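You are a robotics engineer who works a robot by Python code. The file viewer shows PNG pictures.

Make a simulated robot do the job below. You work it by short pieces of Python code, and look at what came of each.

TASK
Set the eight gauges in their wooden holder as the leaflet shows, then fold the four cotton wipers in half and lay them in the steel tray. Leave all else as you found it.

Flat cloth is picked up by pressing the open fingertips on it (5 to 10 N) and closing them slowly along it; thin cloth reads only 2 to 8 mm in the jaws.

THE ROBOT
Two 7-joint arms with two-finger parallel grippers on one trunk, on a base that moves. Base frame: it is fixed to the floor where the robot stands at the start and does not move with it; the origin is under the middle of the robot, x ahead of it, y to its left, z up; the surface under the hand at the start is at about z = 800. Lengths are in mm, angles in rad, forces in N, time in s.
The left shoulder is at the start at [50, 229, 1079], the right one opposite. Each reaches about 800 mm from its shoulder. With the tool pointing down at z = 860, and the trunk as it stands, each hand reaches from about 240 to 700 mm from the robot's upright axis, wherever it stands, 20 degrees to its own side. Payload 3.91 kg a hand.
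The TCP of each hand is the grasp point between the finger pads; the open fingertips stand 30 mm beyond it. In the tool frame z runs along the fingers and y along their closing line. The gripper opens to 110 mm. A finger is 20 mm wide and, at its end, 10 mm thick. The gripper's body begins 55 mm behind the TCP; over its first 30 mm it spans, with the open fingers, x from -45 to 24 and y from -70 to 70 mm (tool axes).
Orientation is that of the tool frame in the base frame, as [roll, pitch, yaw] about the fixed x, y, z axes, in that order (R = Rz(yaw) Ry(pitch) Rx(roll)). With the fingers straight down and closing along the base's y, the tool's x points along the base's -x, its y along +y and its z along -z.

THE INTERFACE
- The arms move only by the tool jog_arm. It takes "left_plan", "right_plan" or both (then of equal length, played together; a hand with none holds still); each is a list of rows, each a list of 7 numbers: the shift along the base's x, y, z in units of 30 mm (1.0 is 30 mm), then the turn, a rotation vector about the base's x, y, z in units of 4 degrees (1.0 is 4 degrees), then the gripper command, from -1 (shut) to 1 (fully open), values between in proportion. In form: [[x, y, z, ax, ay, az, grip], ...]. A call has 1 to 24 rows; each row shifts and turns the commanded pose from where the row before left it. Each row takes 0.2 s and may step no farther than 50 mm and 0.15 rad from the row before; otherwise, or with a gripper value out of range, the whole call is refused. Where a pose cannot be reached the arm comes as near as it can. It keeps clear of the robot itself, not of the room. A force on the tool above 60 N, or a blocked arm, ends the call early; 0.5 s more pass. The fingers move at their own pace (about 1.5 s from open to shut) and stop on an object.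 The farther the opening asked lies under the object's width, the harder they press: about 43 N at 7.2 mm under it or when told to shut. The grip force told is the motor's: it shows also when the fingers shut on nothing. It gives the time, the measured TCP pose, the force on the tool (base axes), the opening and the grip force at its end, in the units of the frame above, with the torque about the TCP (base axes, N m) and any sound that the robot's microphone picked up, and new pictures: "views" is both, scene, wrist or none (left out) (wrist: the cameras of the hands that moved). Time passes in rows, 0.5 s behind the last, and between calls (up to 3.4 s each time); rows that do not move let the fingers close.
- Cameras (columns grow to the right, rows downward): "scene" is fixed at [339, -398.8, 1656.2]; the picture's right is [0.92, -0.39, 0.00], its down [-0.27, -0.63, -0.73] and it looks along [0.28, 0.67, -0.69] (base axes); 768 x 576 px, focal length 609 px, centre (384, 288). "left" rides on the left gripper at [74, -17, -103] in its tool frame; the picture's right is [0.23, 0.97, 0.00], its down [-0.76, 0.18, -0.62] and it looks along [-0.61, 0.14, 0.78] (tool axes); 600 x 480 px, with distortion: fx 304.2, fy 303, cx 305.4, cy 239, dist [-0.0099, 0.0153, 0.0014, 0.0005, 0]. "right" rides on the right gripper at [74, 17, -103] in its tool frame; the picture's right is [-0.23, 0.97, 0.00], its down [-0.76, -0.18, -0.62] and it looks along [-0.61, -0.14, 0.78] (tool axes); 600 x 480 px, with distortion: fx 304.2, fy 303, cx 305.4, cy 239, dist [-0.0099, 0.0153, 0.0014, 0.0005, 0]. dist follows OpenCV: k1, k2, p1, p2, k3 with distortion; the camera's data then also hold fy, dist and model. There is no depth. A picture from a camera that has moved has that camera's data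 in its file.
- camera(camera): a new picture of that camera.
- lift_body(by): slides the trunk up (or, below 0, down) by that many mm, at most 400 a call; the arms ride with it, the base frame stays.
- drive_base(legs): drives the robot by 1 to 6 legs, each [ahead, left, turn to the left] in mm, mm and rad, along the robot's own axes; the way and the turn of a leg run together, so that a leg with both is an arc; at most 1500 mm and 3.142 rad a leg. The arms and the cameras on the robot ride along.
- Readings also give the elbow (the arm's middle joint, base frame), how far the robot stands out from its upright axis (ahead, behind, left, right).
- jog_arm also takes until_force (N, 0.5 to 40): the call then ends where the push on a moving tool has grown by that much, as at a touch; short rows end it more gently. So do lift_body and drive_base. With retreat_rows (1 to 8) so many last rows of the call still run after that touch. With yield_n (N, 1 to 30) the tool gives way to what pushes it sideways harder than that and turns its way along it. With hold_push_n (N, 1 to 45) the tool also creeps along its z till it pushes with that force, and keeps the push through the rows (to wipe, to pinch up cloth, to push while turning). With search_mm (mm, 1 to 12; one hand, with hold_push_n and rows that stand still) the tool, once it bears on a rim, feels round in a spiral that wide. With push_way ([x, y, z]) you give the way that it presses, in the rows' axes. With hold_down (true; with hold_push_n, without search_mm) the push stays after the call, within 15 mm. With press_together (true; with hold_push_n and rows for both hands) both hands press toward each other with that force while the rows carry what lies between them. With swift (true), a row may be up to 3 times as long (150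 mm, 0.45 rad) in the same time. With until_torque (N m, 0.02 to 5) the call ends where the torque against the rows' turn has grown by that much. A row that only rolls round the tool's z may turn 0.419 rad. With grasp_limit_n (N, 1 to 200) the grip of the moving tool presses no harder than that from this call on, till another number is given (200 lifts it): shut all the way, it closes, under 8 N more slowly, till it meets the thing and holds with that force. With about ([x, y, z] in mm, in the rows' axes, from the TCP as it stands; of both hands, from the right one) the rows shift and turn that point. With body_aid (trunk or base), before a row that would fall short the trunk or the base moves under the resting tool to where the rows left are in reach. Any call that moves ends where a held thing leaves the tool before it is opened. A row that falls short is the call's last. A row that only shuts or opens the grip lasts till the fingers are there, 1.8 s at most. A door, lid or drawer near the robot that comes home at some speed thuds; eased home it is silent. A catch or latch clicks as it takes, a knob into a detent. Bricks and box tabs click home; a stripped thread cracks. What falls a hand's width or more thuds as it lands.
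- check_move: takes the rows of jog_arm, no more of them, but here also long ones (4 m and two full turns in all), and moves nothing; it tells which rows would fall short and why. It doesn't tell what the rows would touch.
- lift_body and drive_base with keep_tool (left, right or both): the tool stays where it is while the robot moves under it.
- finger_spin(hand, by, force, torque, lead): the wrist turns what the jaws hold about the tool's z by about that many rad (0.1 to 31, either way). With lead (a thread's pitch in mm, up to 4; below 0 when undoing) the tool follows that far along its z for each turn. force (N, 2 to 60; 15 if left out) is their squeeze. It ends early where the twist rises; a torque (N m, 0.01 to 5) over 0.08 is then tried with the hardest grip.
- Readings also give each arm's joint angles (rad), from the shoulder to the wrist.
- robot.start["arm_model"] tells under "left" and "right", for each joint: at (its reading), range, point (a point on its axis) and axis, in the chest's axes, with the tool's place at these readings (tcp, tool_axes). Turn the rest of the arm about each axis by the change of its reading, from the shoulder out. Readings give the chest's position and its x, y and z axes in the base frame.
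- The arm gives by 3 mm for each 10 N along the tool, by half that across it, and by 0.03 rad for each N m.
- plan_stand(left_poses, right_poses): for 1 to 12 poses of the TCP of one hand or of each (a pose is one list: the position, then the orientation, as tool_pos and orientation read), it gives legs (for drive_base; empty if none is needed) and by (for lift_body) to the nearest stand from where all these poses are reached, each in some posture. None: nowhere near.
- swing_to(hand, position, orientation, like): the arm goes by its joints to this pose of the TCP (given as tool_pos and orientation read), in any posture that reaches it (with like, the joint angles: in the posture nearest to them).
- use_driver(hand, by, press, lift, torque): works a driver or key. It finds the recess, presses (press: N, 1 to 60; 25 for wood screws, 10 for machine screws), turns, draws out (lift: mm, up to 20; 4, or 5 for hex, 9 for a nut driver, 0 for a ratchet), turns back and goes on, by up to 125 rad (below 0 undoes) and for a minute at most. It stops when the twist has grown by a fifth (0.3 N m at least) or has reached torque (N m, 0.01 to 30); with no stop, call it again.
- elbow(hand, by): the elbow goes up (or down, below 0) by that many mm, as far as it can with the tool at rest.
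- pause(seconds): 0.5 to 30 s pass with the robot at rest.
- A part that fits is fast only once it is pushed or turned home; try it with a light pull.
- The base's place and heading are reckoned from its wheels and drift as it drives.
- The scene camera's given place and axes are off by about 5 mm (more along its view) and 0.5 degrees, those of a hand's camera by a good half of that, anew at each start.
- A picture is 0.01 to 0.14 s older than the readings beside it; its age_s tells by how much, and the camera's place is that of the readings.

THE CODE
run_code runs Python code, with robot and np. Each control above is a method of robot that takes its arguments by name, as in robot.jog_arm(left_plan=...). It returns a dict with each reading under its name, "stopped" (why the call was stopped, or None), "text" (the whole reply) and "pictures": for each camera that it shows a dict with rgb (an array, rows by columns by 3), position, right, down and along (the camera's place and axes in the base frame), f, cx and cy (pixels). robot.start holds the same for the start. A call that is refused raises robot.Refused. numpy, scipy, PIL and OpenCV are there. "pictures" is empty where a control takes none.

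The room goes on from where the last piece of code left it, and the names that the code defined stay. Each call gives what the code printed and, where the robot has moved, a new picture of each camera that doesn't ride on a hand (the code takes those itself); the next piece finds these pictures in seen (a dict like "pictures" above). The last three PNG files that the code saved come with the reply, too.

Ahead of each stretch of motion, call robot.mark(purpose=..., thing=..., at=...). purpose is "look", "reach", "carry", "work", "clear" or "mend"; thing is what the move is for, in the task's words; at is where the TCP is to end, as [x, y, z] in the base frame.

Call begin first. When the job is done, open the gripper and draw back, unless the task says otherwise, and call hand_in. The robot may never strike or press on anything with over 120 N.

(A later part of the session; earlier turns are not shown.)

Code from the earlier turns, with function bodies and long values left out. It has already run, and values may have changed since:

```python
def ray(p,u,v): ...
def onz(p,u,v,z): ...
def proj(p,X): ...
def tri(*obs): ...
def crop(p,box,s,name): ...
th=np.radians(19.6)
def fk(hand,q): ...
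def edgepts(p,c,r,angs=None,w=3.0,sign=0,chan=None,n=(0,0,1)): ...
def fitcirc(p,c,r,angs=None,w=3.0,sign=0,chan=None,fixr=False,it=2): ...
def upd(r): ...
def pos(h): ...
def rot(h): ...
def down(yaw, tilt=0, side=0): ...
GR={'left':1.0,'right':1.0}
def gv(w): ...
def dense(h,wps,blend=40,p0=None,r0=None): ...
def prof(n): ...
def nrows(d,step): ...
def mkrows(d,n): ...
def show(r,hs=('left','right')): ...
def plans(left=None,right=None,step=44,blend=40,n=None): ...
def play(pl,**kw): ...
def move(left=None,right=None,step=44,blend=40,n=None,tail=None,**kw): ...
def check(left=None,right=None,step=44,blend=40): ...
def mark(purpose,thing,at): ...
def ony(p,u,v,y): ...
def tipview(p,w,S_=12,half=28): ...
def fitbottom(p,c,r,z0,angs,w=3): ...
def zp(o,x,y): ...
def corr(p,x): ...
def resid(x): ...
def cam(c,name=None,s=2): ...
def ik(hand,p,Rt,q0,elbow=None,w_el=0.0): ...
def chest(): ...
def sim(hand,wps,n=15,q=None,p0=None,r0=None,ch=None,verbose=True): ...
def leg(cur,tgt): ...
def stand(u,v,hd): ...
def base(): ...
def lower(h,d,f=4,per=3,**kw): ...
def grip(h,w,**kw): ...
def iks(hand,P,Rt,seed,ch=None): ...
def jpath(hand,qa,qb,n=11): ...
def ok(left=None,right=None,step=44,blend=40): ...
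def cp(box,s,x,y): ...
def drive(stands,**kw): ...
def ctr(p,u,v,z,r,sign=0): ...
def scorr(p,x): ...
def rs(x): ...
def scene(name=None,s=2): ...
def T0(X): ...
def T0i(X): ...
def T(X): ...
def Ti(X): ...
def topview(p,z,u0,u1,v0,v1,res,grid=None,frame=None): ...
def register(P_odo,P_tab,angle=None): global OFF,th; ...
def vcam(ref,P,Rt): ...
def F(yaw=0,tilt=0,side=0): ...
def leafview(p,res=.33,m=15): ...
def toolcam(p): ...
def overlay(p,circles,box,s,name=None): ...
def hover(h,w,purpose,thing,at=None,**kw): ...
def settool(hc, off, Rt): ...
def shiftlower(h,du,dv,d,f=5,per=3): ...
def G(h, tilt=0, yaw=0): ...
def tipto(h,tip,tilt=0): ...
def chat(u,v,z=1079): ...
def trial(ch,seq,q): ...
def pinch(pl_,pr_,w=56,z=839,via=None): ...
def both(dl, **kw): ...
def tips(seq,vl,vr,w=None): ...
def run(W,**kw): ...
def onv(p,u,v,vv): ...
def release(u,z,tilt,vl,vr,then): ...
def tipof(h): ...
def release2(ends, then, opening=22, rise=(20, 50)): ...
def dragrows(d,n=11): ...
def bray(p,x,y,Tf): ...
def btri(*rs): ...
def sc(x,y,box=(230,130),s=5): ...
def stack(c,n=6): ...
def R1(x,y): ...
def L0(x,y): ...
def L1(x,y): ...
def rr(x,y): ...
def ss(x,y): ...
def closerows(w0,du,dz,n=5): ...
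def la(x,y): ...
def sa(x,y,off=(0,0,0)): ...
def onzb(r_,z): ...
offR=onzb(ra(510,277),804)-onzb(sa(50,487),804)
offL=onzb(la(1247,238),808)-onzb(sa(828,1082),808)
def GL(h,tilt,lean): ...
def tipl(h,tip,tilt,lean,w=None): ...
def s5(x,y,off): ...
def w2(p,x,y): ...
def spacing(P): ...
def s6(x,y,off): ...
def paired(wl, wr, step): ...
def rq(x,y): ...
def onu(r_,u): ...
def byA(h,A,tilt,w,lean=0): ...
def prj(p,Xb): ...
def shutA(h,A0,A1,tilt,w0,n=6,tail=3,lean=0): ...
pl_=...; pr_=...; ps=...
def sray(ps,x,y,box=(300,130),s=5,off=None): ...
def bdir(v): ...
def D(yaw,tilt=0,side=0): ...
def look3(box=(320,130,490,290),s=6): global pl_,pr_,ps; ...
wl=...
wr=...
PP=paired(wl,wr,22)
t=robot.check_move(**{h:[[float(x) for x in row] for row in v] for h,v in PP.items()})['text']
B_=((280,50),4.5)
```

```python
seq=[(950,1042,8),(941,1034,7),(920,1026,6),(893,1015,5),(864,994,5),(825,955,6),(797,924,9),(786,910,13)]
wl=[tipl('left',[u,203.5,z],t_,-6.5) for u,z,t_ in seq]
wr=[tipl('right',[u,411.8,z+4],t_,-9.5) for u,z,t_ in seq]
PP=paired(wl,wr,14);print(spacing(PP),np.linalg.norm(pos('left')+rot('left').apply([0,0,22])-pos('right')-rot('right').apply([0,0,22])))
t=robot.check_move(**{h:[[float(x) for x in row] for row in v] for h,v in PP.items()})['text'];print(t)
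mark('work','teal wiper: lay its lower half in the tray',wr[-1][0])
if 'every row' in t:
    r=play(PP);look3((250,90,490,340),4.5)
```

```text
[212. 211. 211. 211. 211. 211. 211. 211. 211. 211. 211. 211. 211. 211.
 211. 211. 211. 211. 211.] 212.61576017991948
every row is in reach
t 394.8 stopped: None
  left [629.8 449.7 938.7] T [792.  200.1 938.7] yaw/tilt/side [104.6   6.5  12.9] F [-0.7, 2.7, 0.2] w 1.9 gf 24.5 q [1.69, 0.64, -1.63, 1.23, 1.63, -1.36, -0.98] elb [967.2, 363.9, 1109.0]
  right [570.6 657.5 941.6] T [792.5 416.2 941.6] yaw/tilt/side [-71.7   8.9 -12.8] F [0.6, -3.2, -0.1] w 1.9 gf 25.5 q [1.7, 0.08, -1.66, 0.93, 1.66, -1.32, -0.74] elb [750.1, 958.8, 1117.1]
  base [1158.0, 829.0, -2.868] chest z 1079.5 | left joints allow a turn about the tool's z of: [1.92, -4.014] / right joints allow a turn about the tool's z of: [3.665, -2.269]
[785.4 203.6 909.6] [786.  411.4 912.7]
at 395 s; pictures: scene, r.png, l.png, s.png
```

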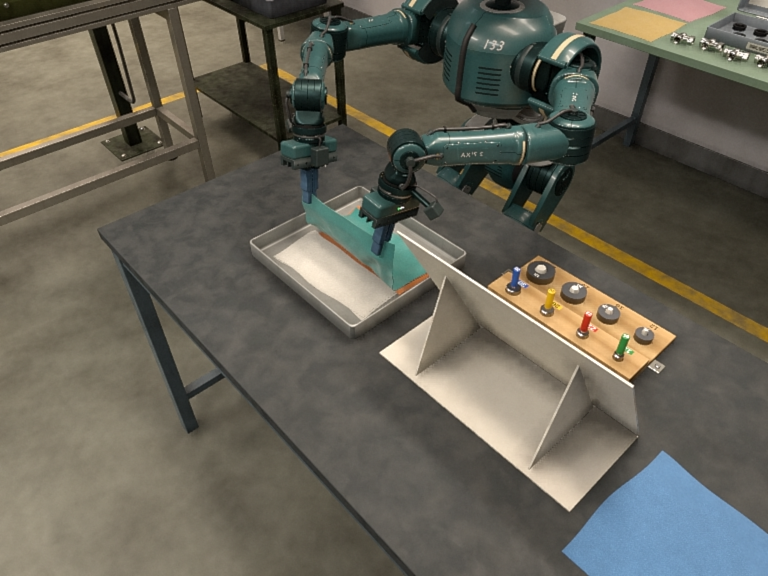

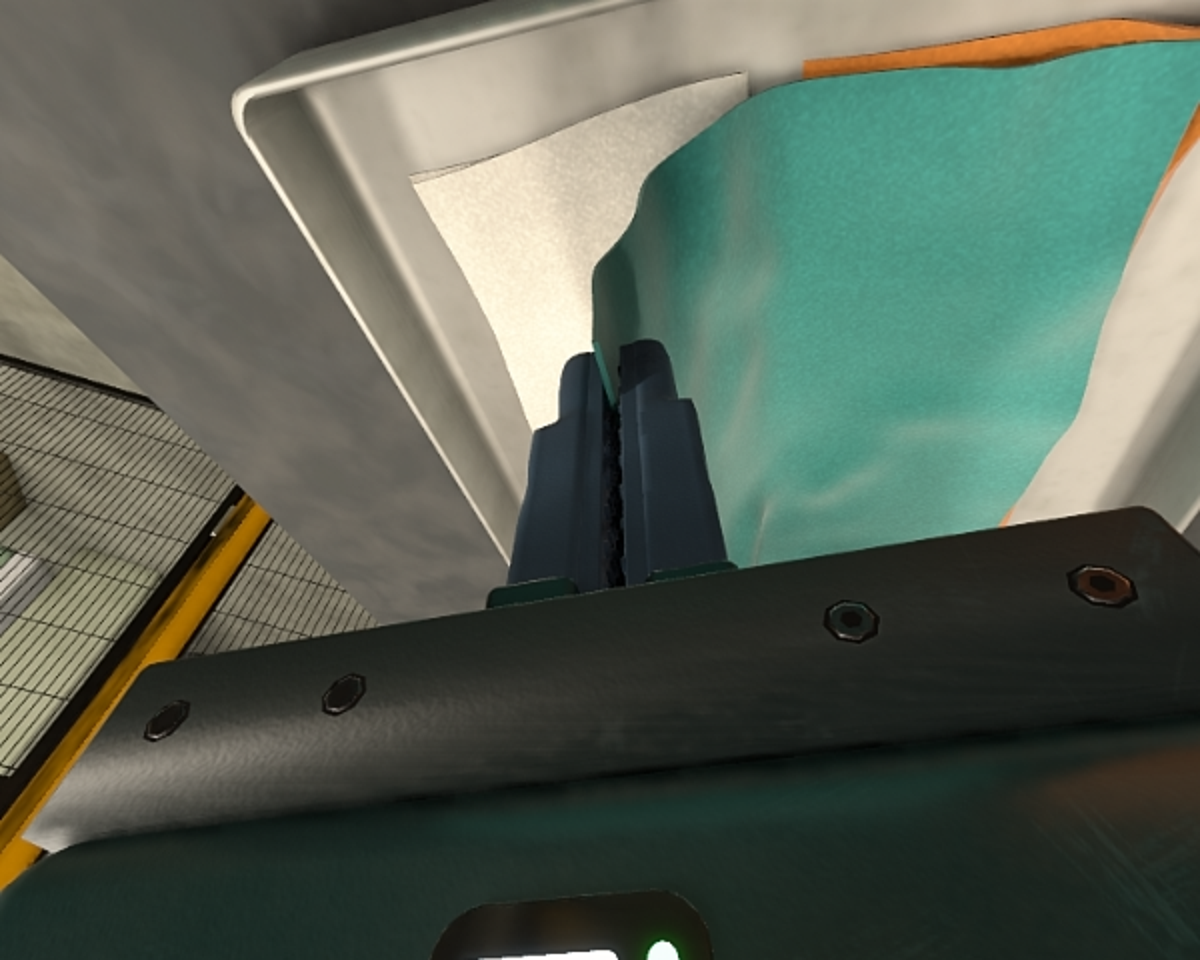

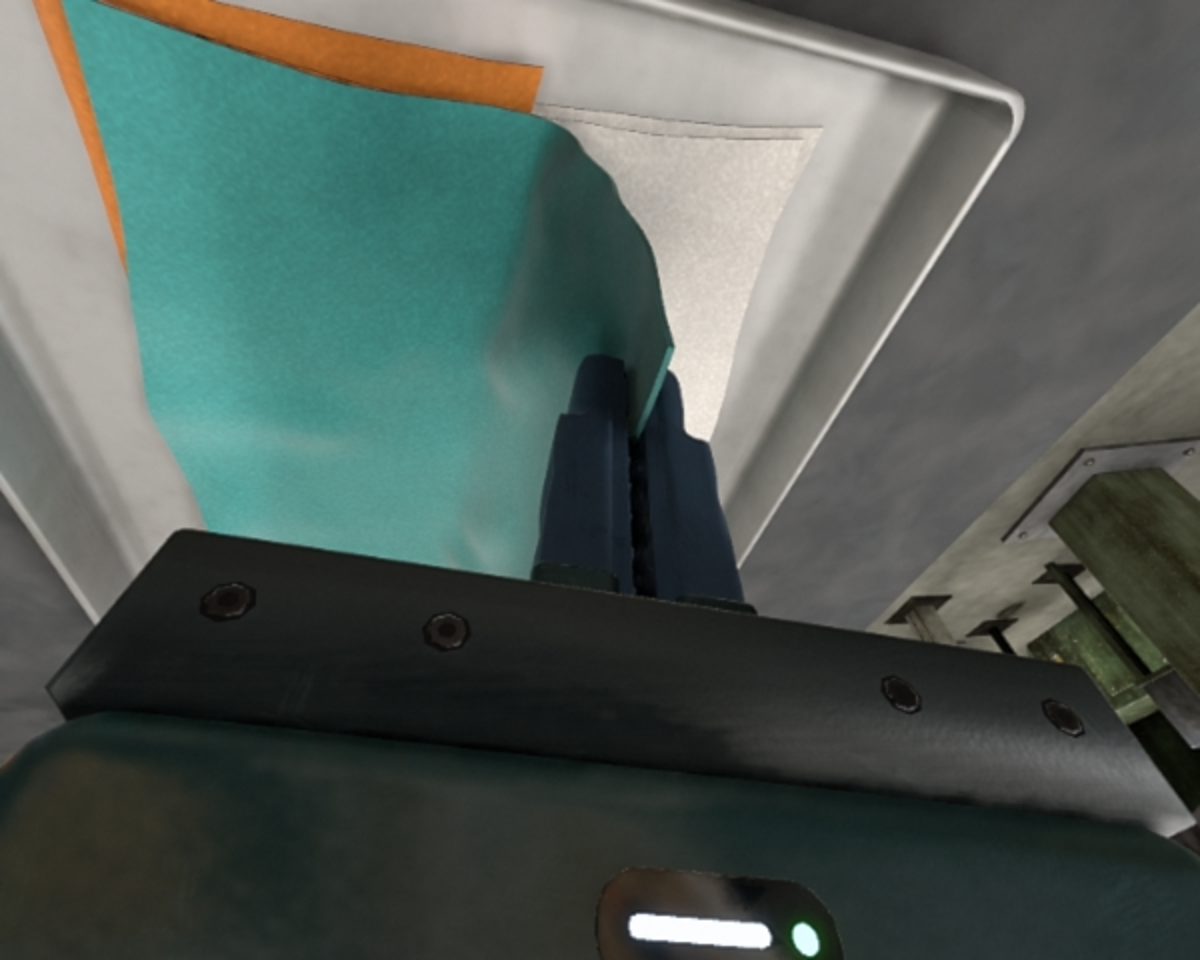

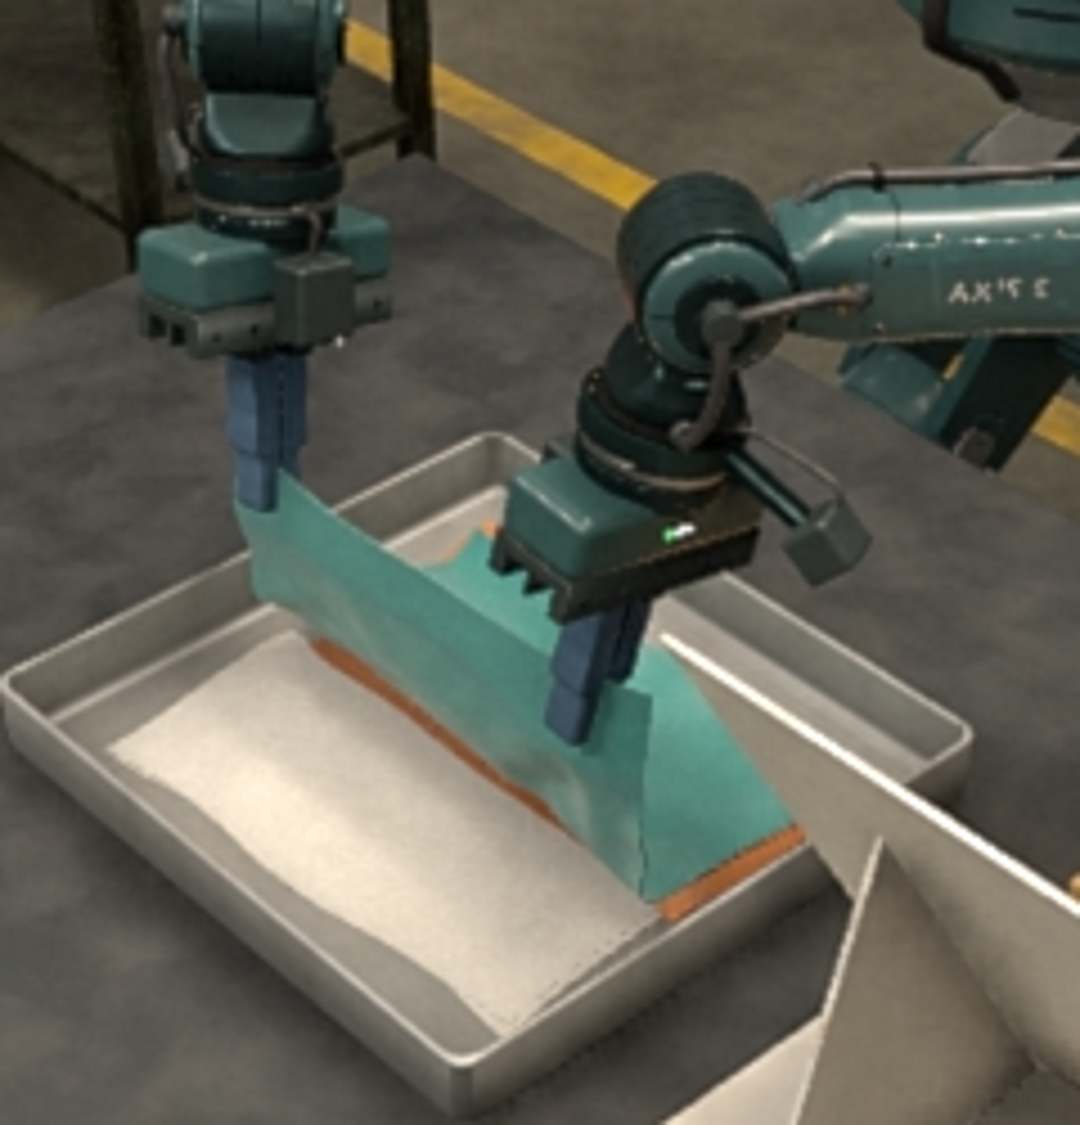

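```python
B_=((250,90),4.5)
print('hem L',[onzb(w2(pl_,*q),z).round(0) for q,z in(((63,-2),816),((100,130),816),((128,270),815),((148,410),812),((205,528),814))])
print('side L',[onzb(w2(pl_,*q),813).round(0) for q in((200,40),(350,85),(520,112))])
print('hem R',[onzb(w2(pr_,*q),z).round(0) for q,z in(((1198,105),820),((1135,240),816),((1080,410),810),((1005,522),812))])
print('side R',[onzb(w2(pr_,*q),z).round(0) for q,z in(((1198,42),822),((1100,47),822),((1000,68),814),((900,70),812),((800,80),815))])
print('RB scene',[onzb(sray(ps,477,531,*B_,offR),z).round(0) for z in(815,822,830)])
```

```text
hem L [array([917., 167., 816.]), array([919., 197., 816.]), array([925., 239., 815.]), array([937., 302., 812.]), array([932., 374., 814.])]
side L [array([891., 171., 813.]), array([855., 174., 813.]), array([807., 173., 813.])]
hem R [array([926., 417., 820.]), array([928., 377., 816.]), array([937., 299., 810.]), array([926., 225., 812.])]
side R [array([919., 432., 822.]), array([899., 435., 822.]), array([880., 432., 814.]), array([855., 436., 812.]), array([828., 439., 815.])]
RB scene [array([930., 435., 815.]), array([924., 427., 822.]), array([917., 418., 830.])]
at 395 s; pictures: none, as the robot has not moved
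```

```python
seq=[(812,909,18,.15),(845,894,27,.35),(872,867,36,.6),(888,844,43,.85),(895,828,46,1)]
wl=[tipl('left',[u,203.5-4*f,z],t_,-6.5-2*f) for u,z,t_,f in seq]
wr=[tipl('right',[u+13*f,411.4-5.5*f,z+3+3*f],t_,-9.5+2*f) for u,z,t_,f in seq]
PP=paired(wl,wr,14);print(spacing(PP),np.linalg.norm(pos('left')+rot('left').apply([0,0,22])-pos('right')-rot('right').apply([0,0,22])))
t=robot.check_move(**{h:[[float(x) for x in row] for row in v] for h,v in PP.items()})['text'];print(t)
mark('work','teal wiper: fold the held hem onto the lower hem',wr[-1][0])
if 'every row' in t:
    r=play(PP);look3((250,90,490,340),4.5)
```

```text
[210. 210. 210. 210. 210. 210. 210. 210. 209. 209. 209. 209. 209. 209.] 210.04857718913144
every row is in reach
t 398.1 stopped: None
  left [751.  478.8 849.2] T [916.5 194.6 849.2] yaw/tilt/side [99.9  5.9 46.3] F [-0.1, 0.6, -0.1] w 1.9 gf 24.8 q [1.45, 1.13, -1.79, 2.18, 0.55, -0.91, -0.18] elb [1104.0, 294.1, 1056.0]
  right [704.3 690.7 855.1] T [930.2 411.1 855.1] yaw/tilt/side [-68.4   5.5 -46.6] F [-0.4, -1.0, -0.6] w 1.9 gf 26.0 q [1.68, 0.26, -1.99, 1.97, 0.64, -1.25, 0.39] elb [740.0, 1014.9, 1103.9]
  base [1158.0, 829.0, -2.868] chest z 1078.0 | left joints allow a turn about the tool's z of: [3.316, -4.712] / right joints allow a turn about the tool's z of: [4.014, -4.014]
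[895.2 199.  828.6] [908.7 407.1 834.6]
at 398 s; pictures: scene, r.png, l.png, s.png
```

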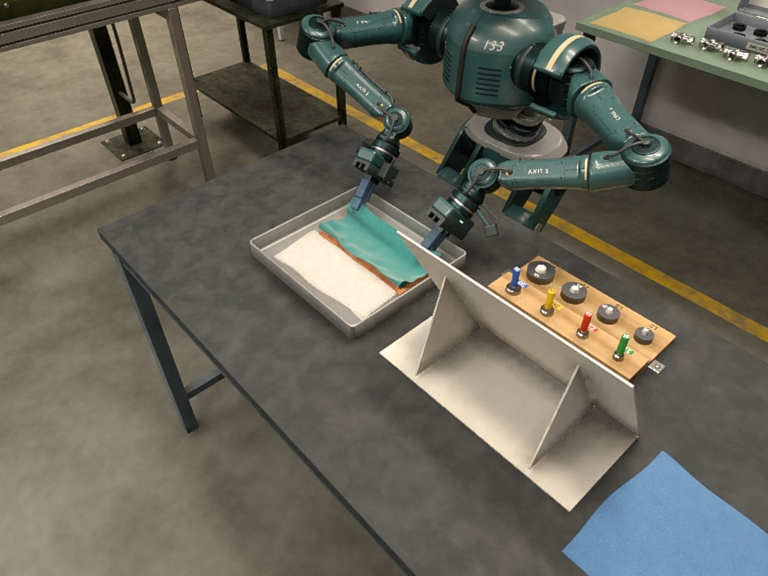

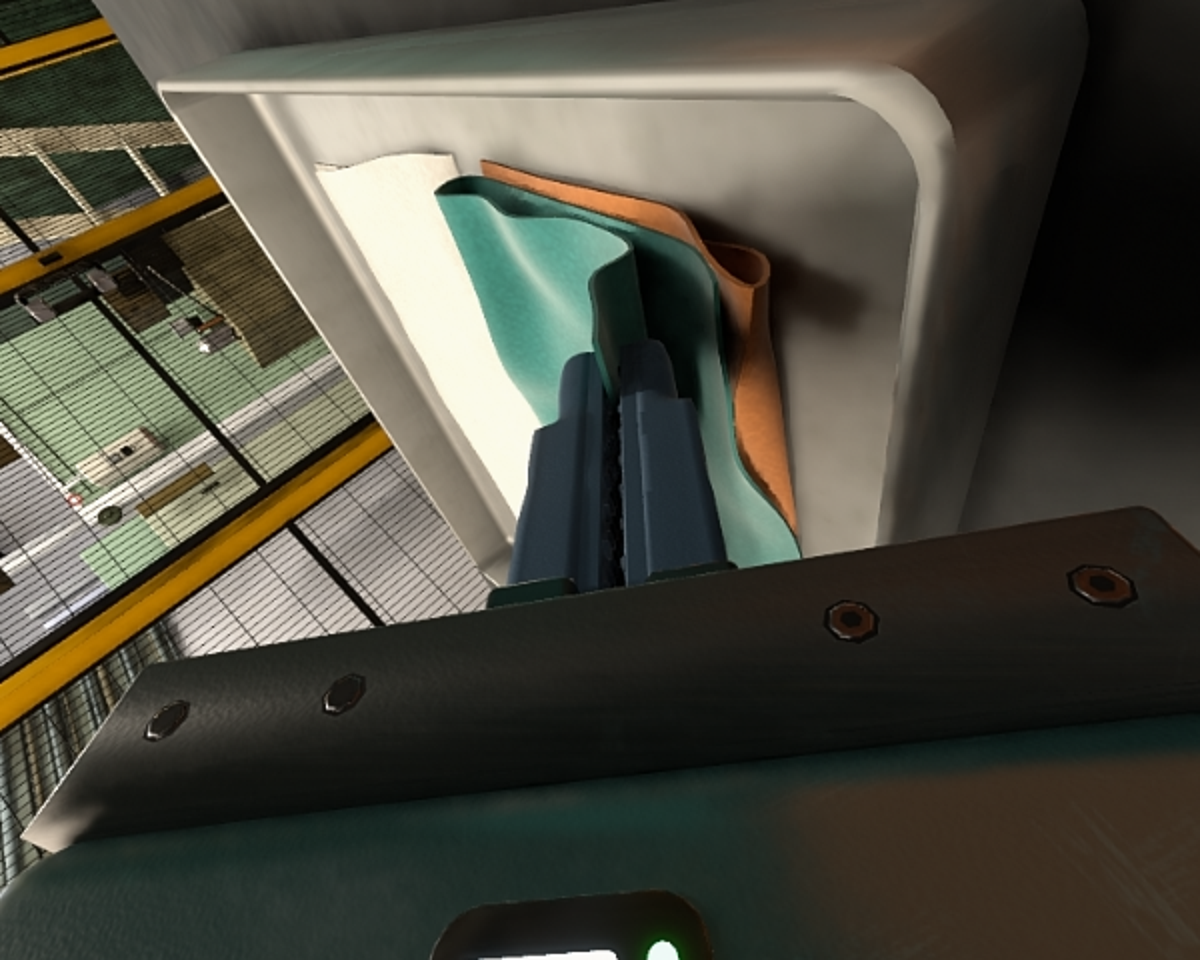

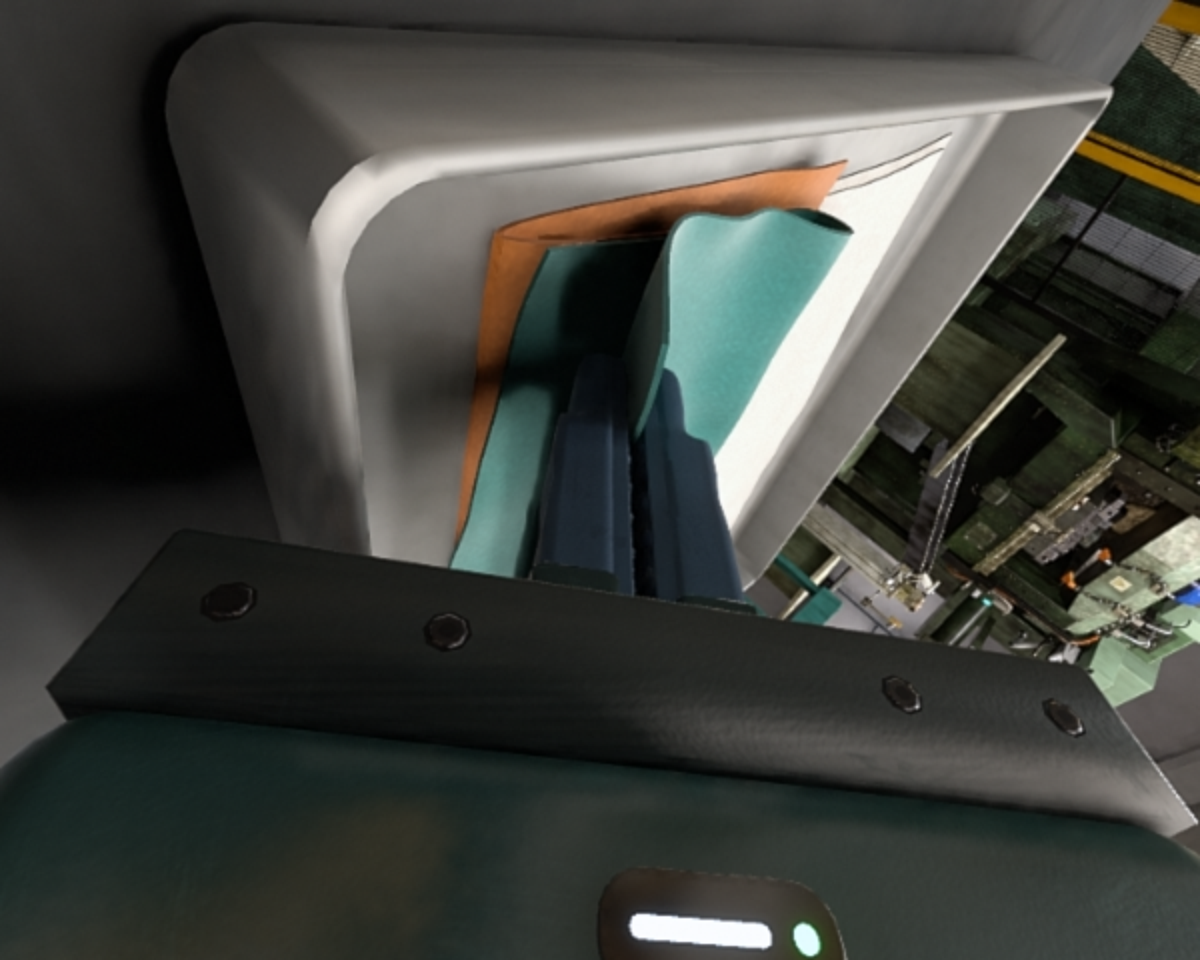

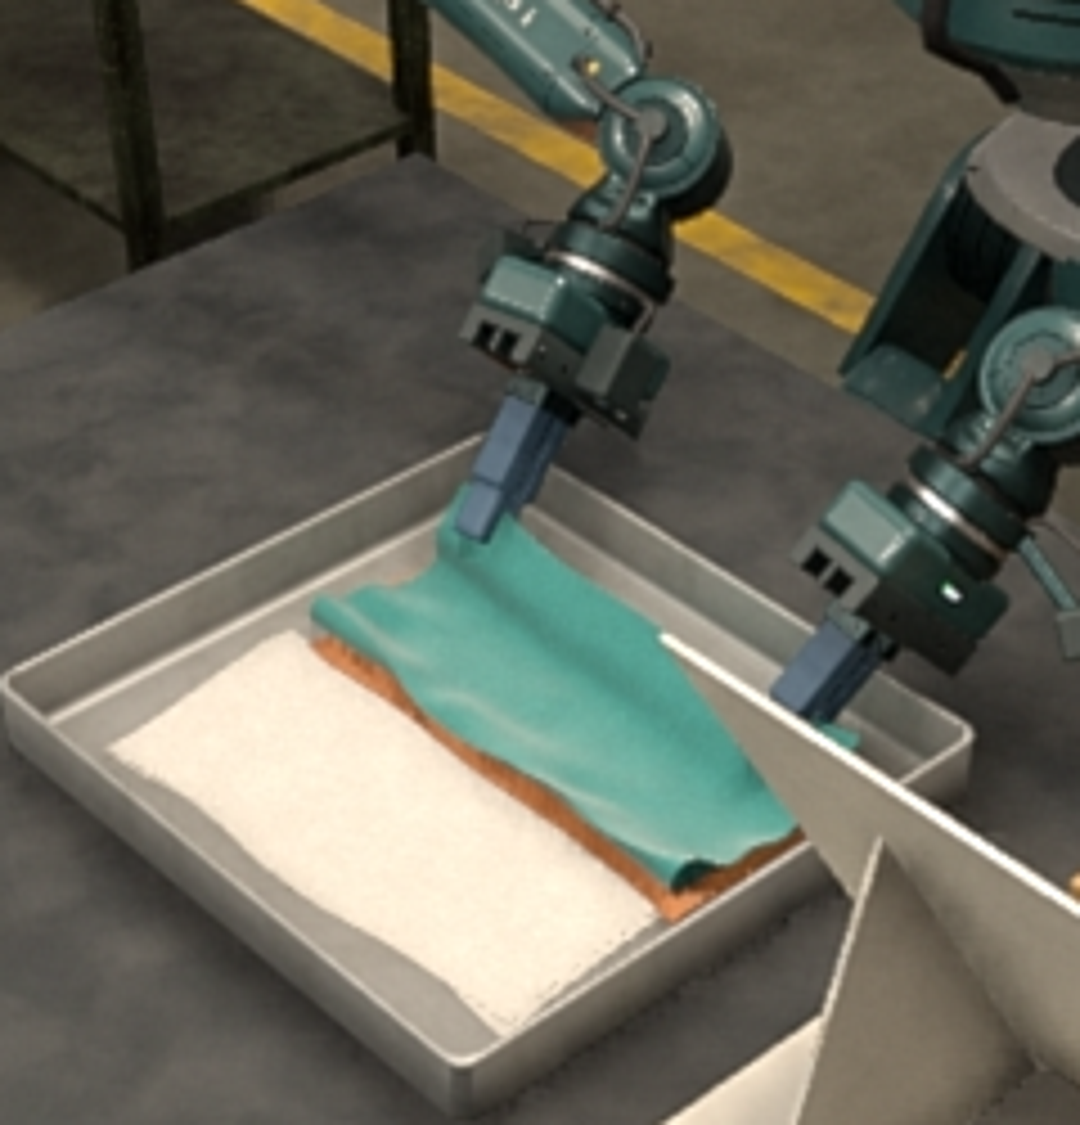

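```python
def relrows(h,w,tilt):
    t_=np.radians(tilt);dq=(Ti([-np.cos(t_),0,np.sin(t_)])-Ti([0,0,0]))*(w-2)/2
    return [[*(dq*f/30),0,0,0,gv(x)] for f,x in((.3,12),(.5,w),(.2,w))],dq
PP={};DD={}
sv=dict(GR)
for h,v_,vt in(('left',199,200),('right',407,400)):
    rows,dq=relrows(h,20,46);tp=tipof(h)+bdir(dq)
    ln=-8.5 if h=='left' else -7.5
    GR[h]=gv(20)
    W_=[tipl(h,[tp[0]+16,v_,tp[2]+12],46,ln,20),tipl(h,[tp[0]+36,v_,tp[2]+31],44,ln,20),tipl(h,[942,v_,905],30,ln/2,20),tipl(h,[935,vt,961],14,0,20)]
    DD[h]=dense(h,W_,15,pos(h)+dq,rot(h));PP[h+'_plan']=rows
GR.update(sv)
n=max(nrows(d_,18) for d_ in DD.values())
for h in DD: PP[h+'_plan']+=mkrows(DD[h],n)
print(len(PP['left_plan']))
t=robot.check_move(**{h:[[float(x) for x in row] for row in v] for h,v in PP.items()})['text'];print(t)
mark('clear','teal wiper',W_[-1][0])
if 'every row' in t:
    r=play(PP);look3((240,150,480,345),4.5)
```

```text
18
every row is in reach
t 402.1 stopped: None
  left [773.6 491.1 989.4] T [941.6 200.2 989.4] yaw/tilt/side [105.9  -0.   14.3] F [0.3, 0.1, 0.3] w 20.0 gf 0.0 q [1.85, 0.93, -1.61, 1.95, 1.58, -1.56, -0.55] elb [1049.8, 315.1, 1134.9]
  right [718.3 682.8 990.1] T [941.4 399.7 990.1] yaw/tilt/side [-74.2  -0.2 -14. ] F [-0.3, -0.2, -0.4] w 20.0 gf 0.0 q [1.88, 0.19, -1.64, 1.59, 1.63, -1.52, -0.18] elb [754.9, 995.2, 1172.7]
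  base [1158.0, 829.0, -2.868] chest z 1080.5 | left joints allow a turn about the tool's z of: [2.443, -3.491] / right joints allow a turn about the tool's z of: [3.142, -2.793]
[934.2 200.2 960.3] [934.2 399.8 961. ]
at 402 s; pictures: scene, r.png, l.png, s.png
```

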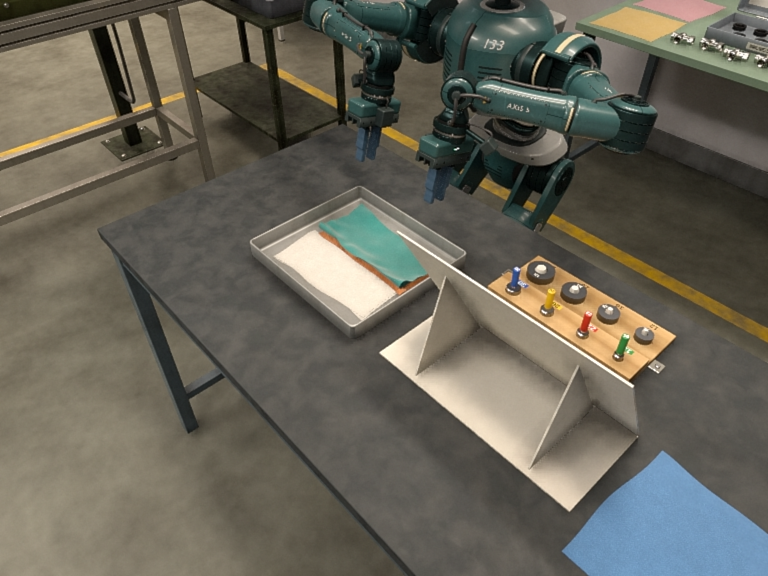

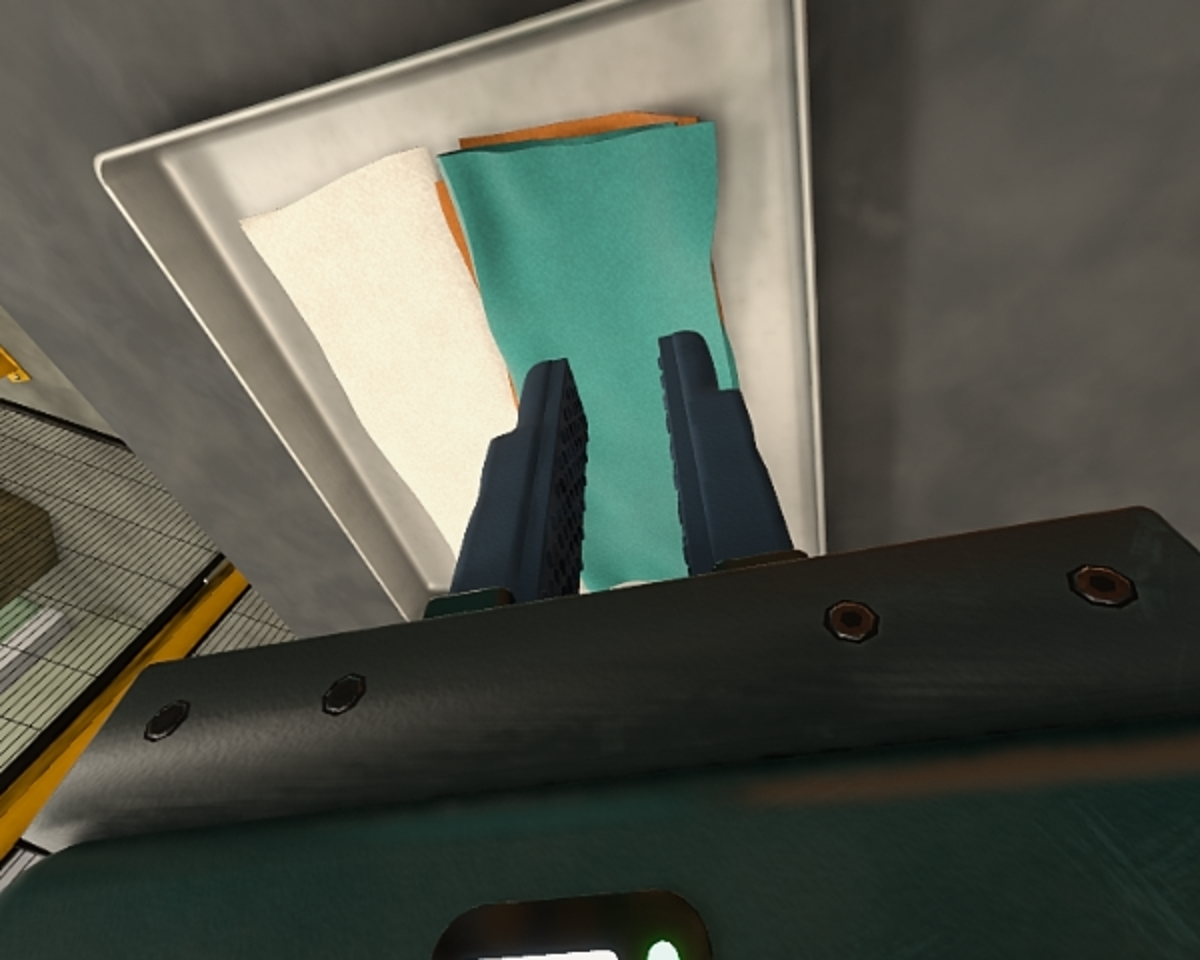

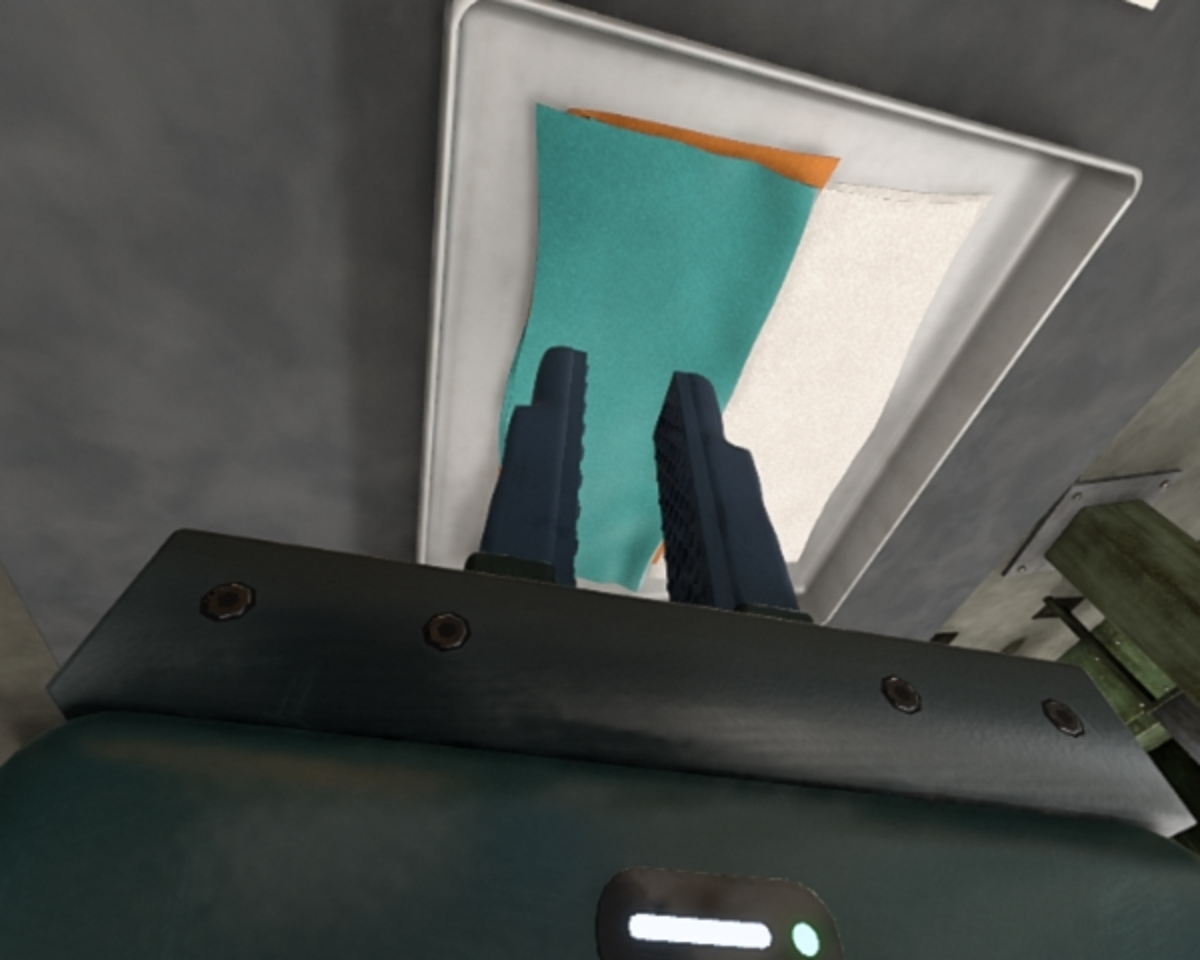

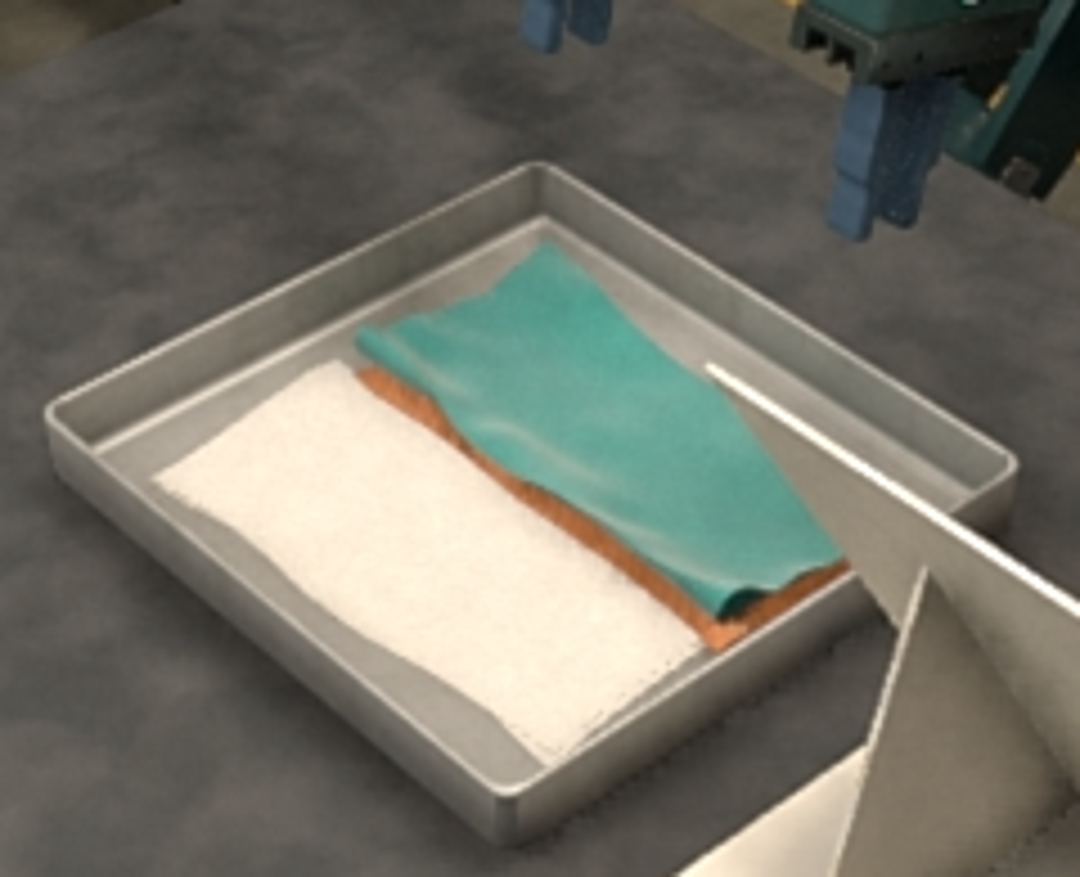

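```python
print('teal top L',onzb(w2(pl_,537,104),813).round(0),'fold L',onzb(w2(pl_,822,190),820).round(0))
print('teal top R',onzb(w2(pr_,714,122),820).round(0),'fold R',onzb(w2(pr_,440,155),820).round(0))
crop(ps,(520,400,768,576),4,'s.png')
for x,y in((663,452),(563,551),(605,497),(767,533)): print(onzb(bray(ps,x,y,T0),803).round(0))
print(T([*base()[:2],0]),np.degrees(base()[2]-th))
```

```text
teal top L [940. 163. 813.] fold L [809. 171. 820.]
teal top R [944. 428. 820.] fold R [828. 438. 820.]
[ 871. -393.  803.]
[ 622. -379.  803.]
[ 736. -374.  803.]
[ 859. -561.  803.]
[1404.4  418.7    0. ] -180.35927833946522
at 402 s; pictures: s.png
```

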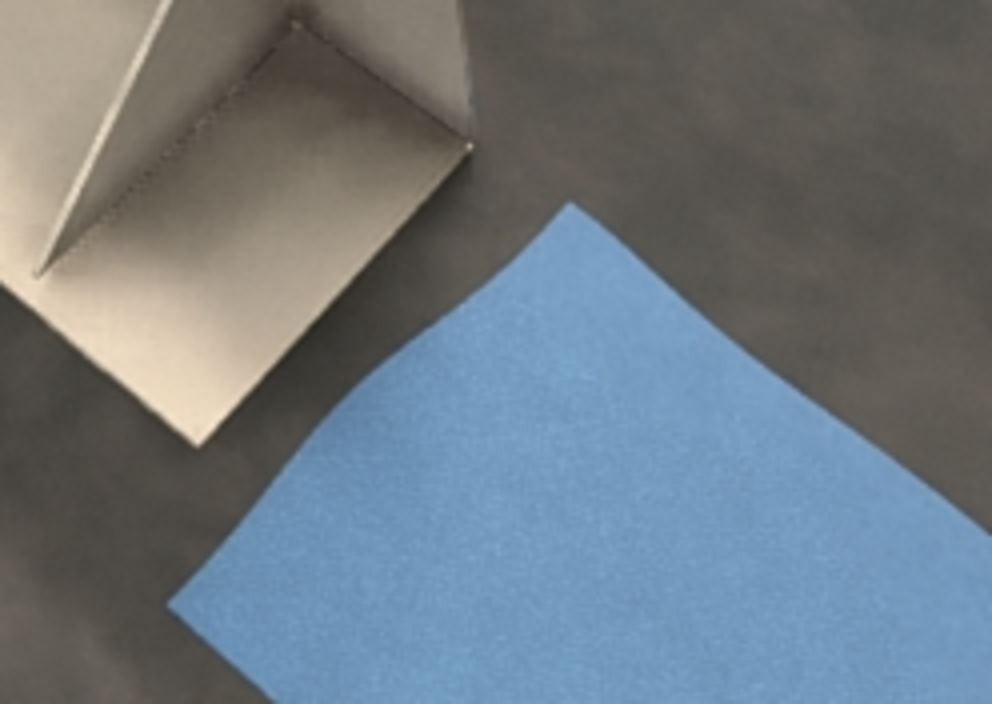

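```python
mark('reach','blue wiper',Ti([975,-418,990]))
r=drive([(1445,280,-180),(1440,-400,-180)])
look3((480,300,768,576),3.5)
```

```text
[[-41.02, 138.61, 0.01], [5.0, 680.0, 0.0]]
t 409.7 stopped: None
  left [1027.8 -281.8  989.4] T [ 972.4 -612.9  989.4] yaw/tilt/side [105.4  -0.   14.3] F [0.1, -0.2, 0.2] w 20.0 gf 0.0 q [1.85, 0.93, -1.61, 1.95, 1.58, -1.55, -0.55] elb [1302.1, -459.9, 1134.9]
  right [973.9 -89.4 990.3] T [ 973.8 -413.1  990.3] yaw/tilt/side [-74.7  -0.3 -14. ] F [-0.3, -0.3, -0.2] w 20.0 gf 0.0 q [1.88, 0.19, -1.64, 1.59, 1.63, -1.52, -0.18] elb [1013.1, 223.0, 1173.1]
  base [1415.3, 54.8, -2.88] chest z 1080.5 | 
base T [1437.9 -396.4] -181.04682769362222 [510.0, 300.0, 530.0, 320.0]
[ 965.  -612.8  960.3] [ 966.5 -412.8  961.2]
at 410 s; pictures: scene, r.png, l.png, s.png
```

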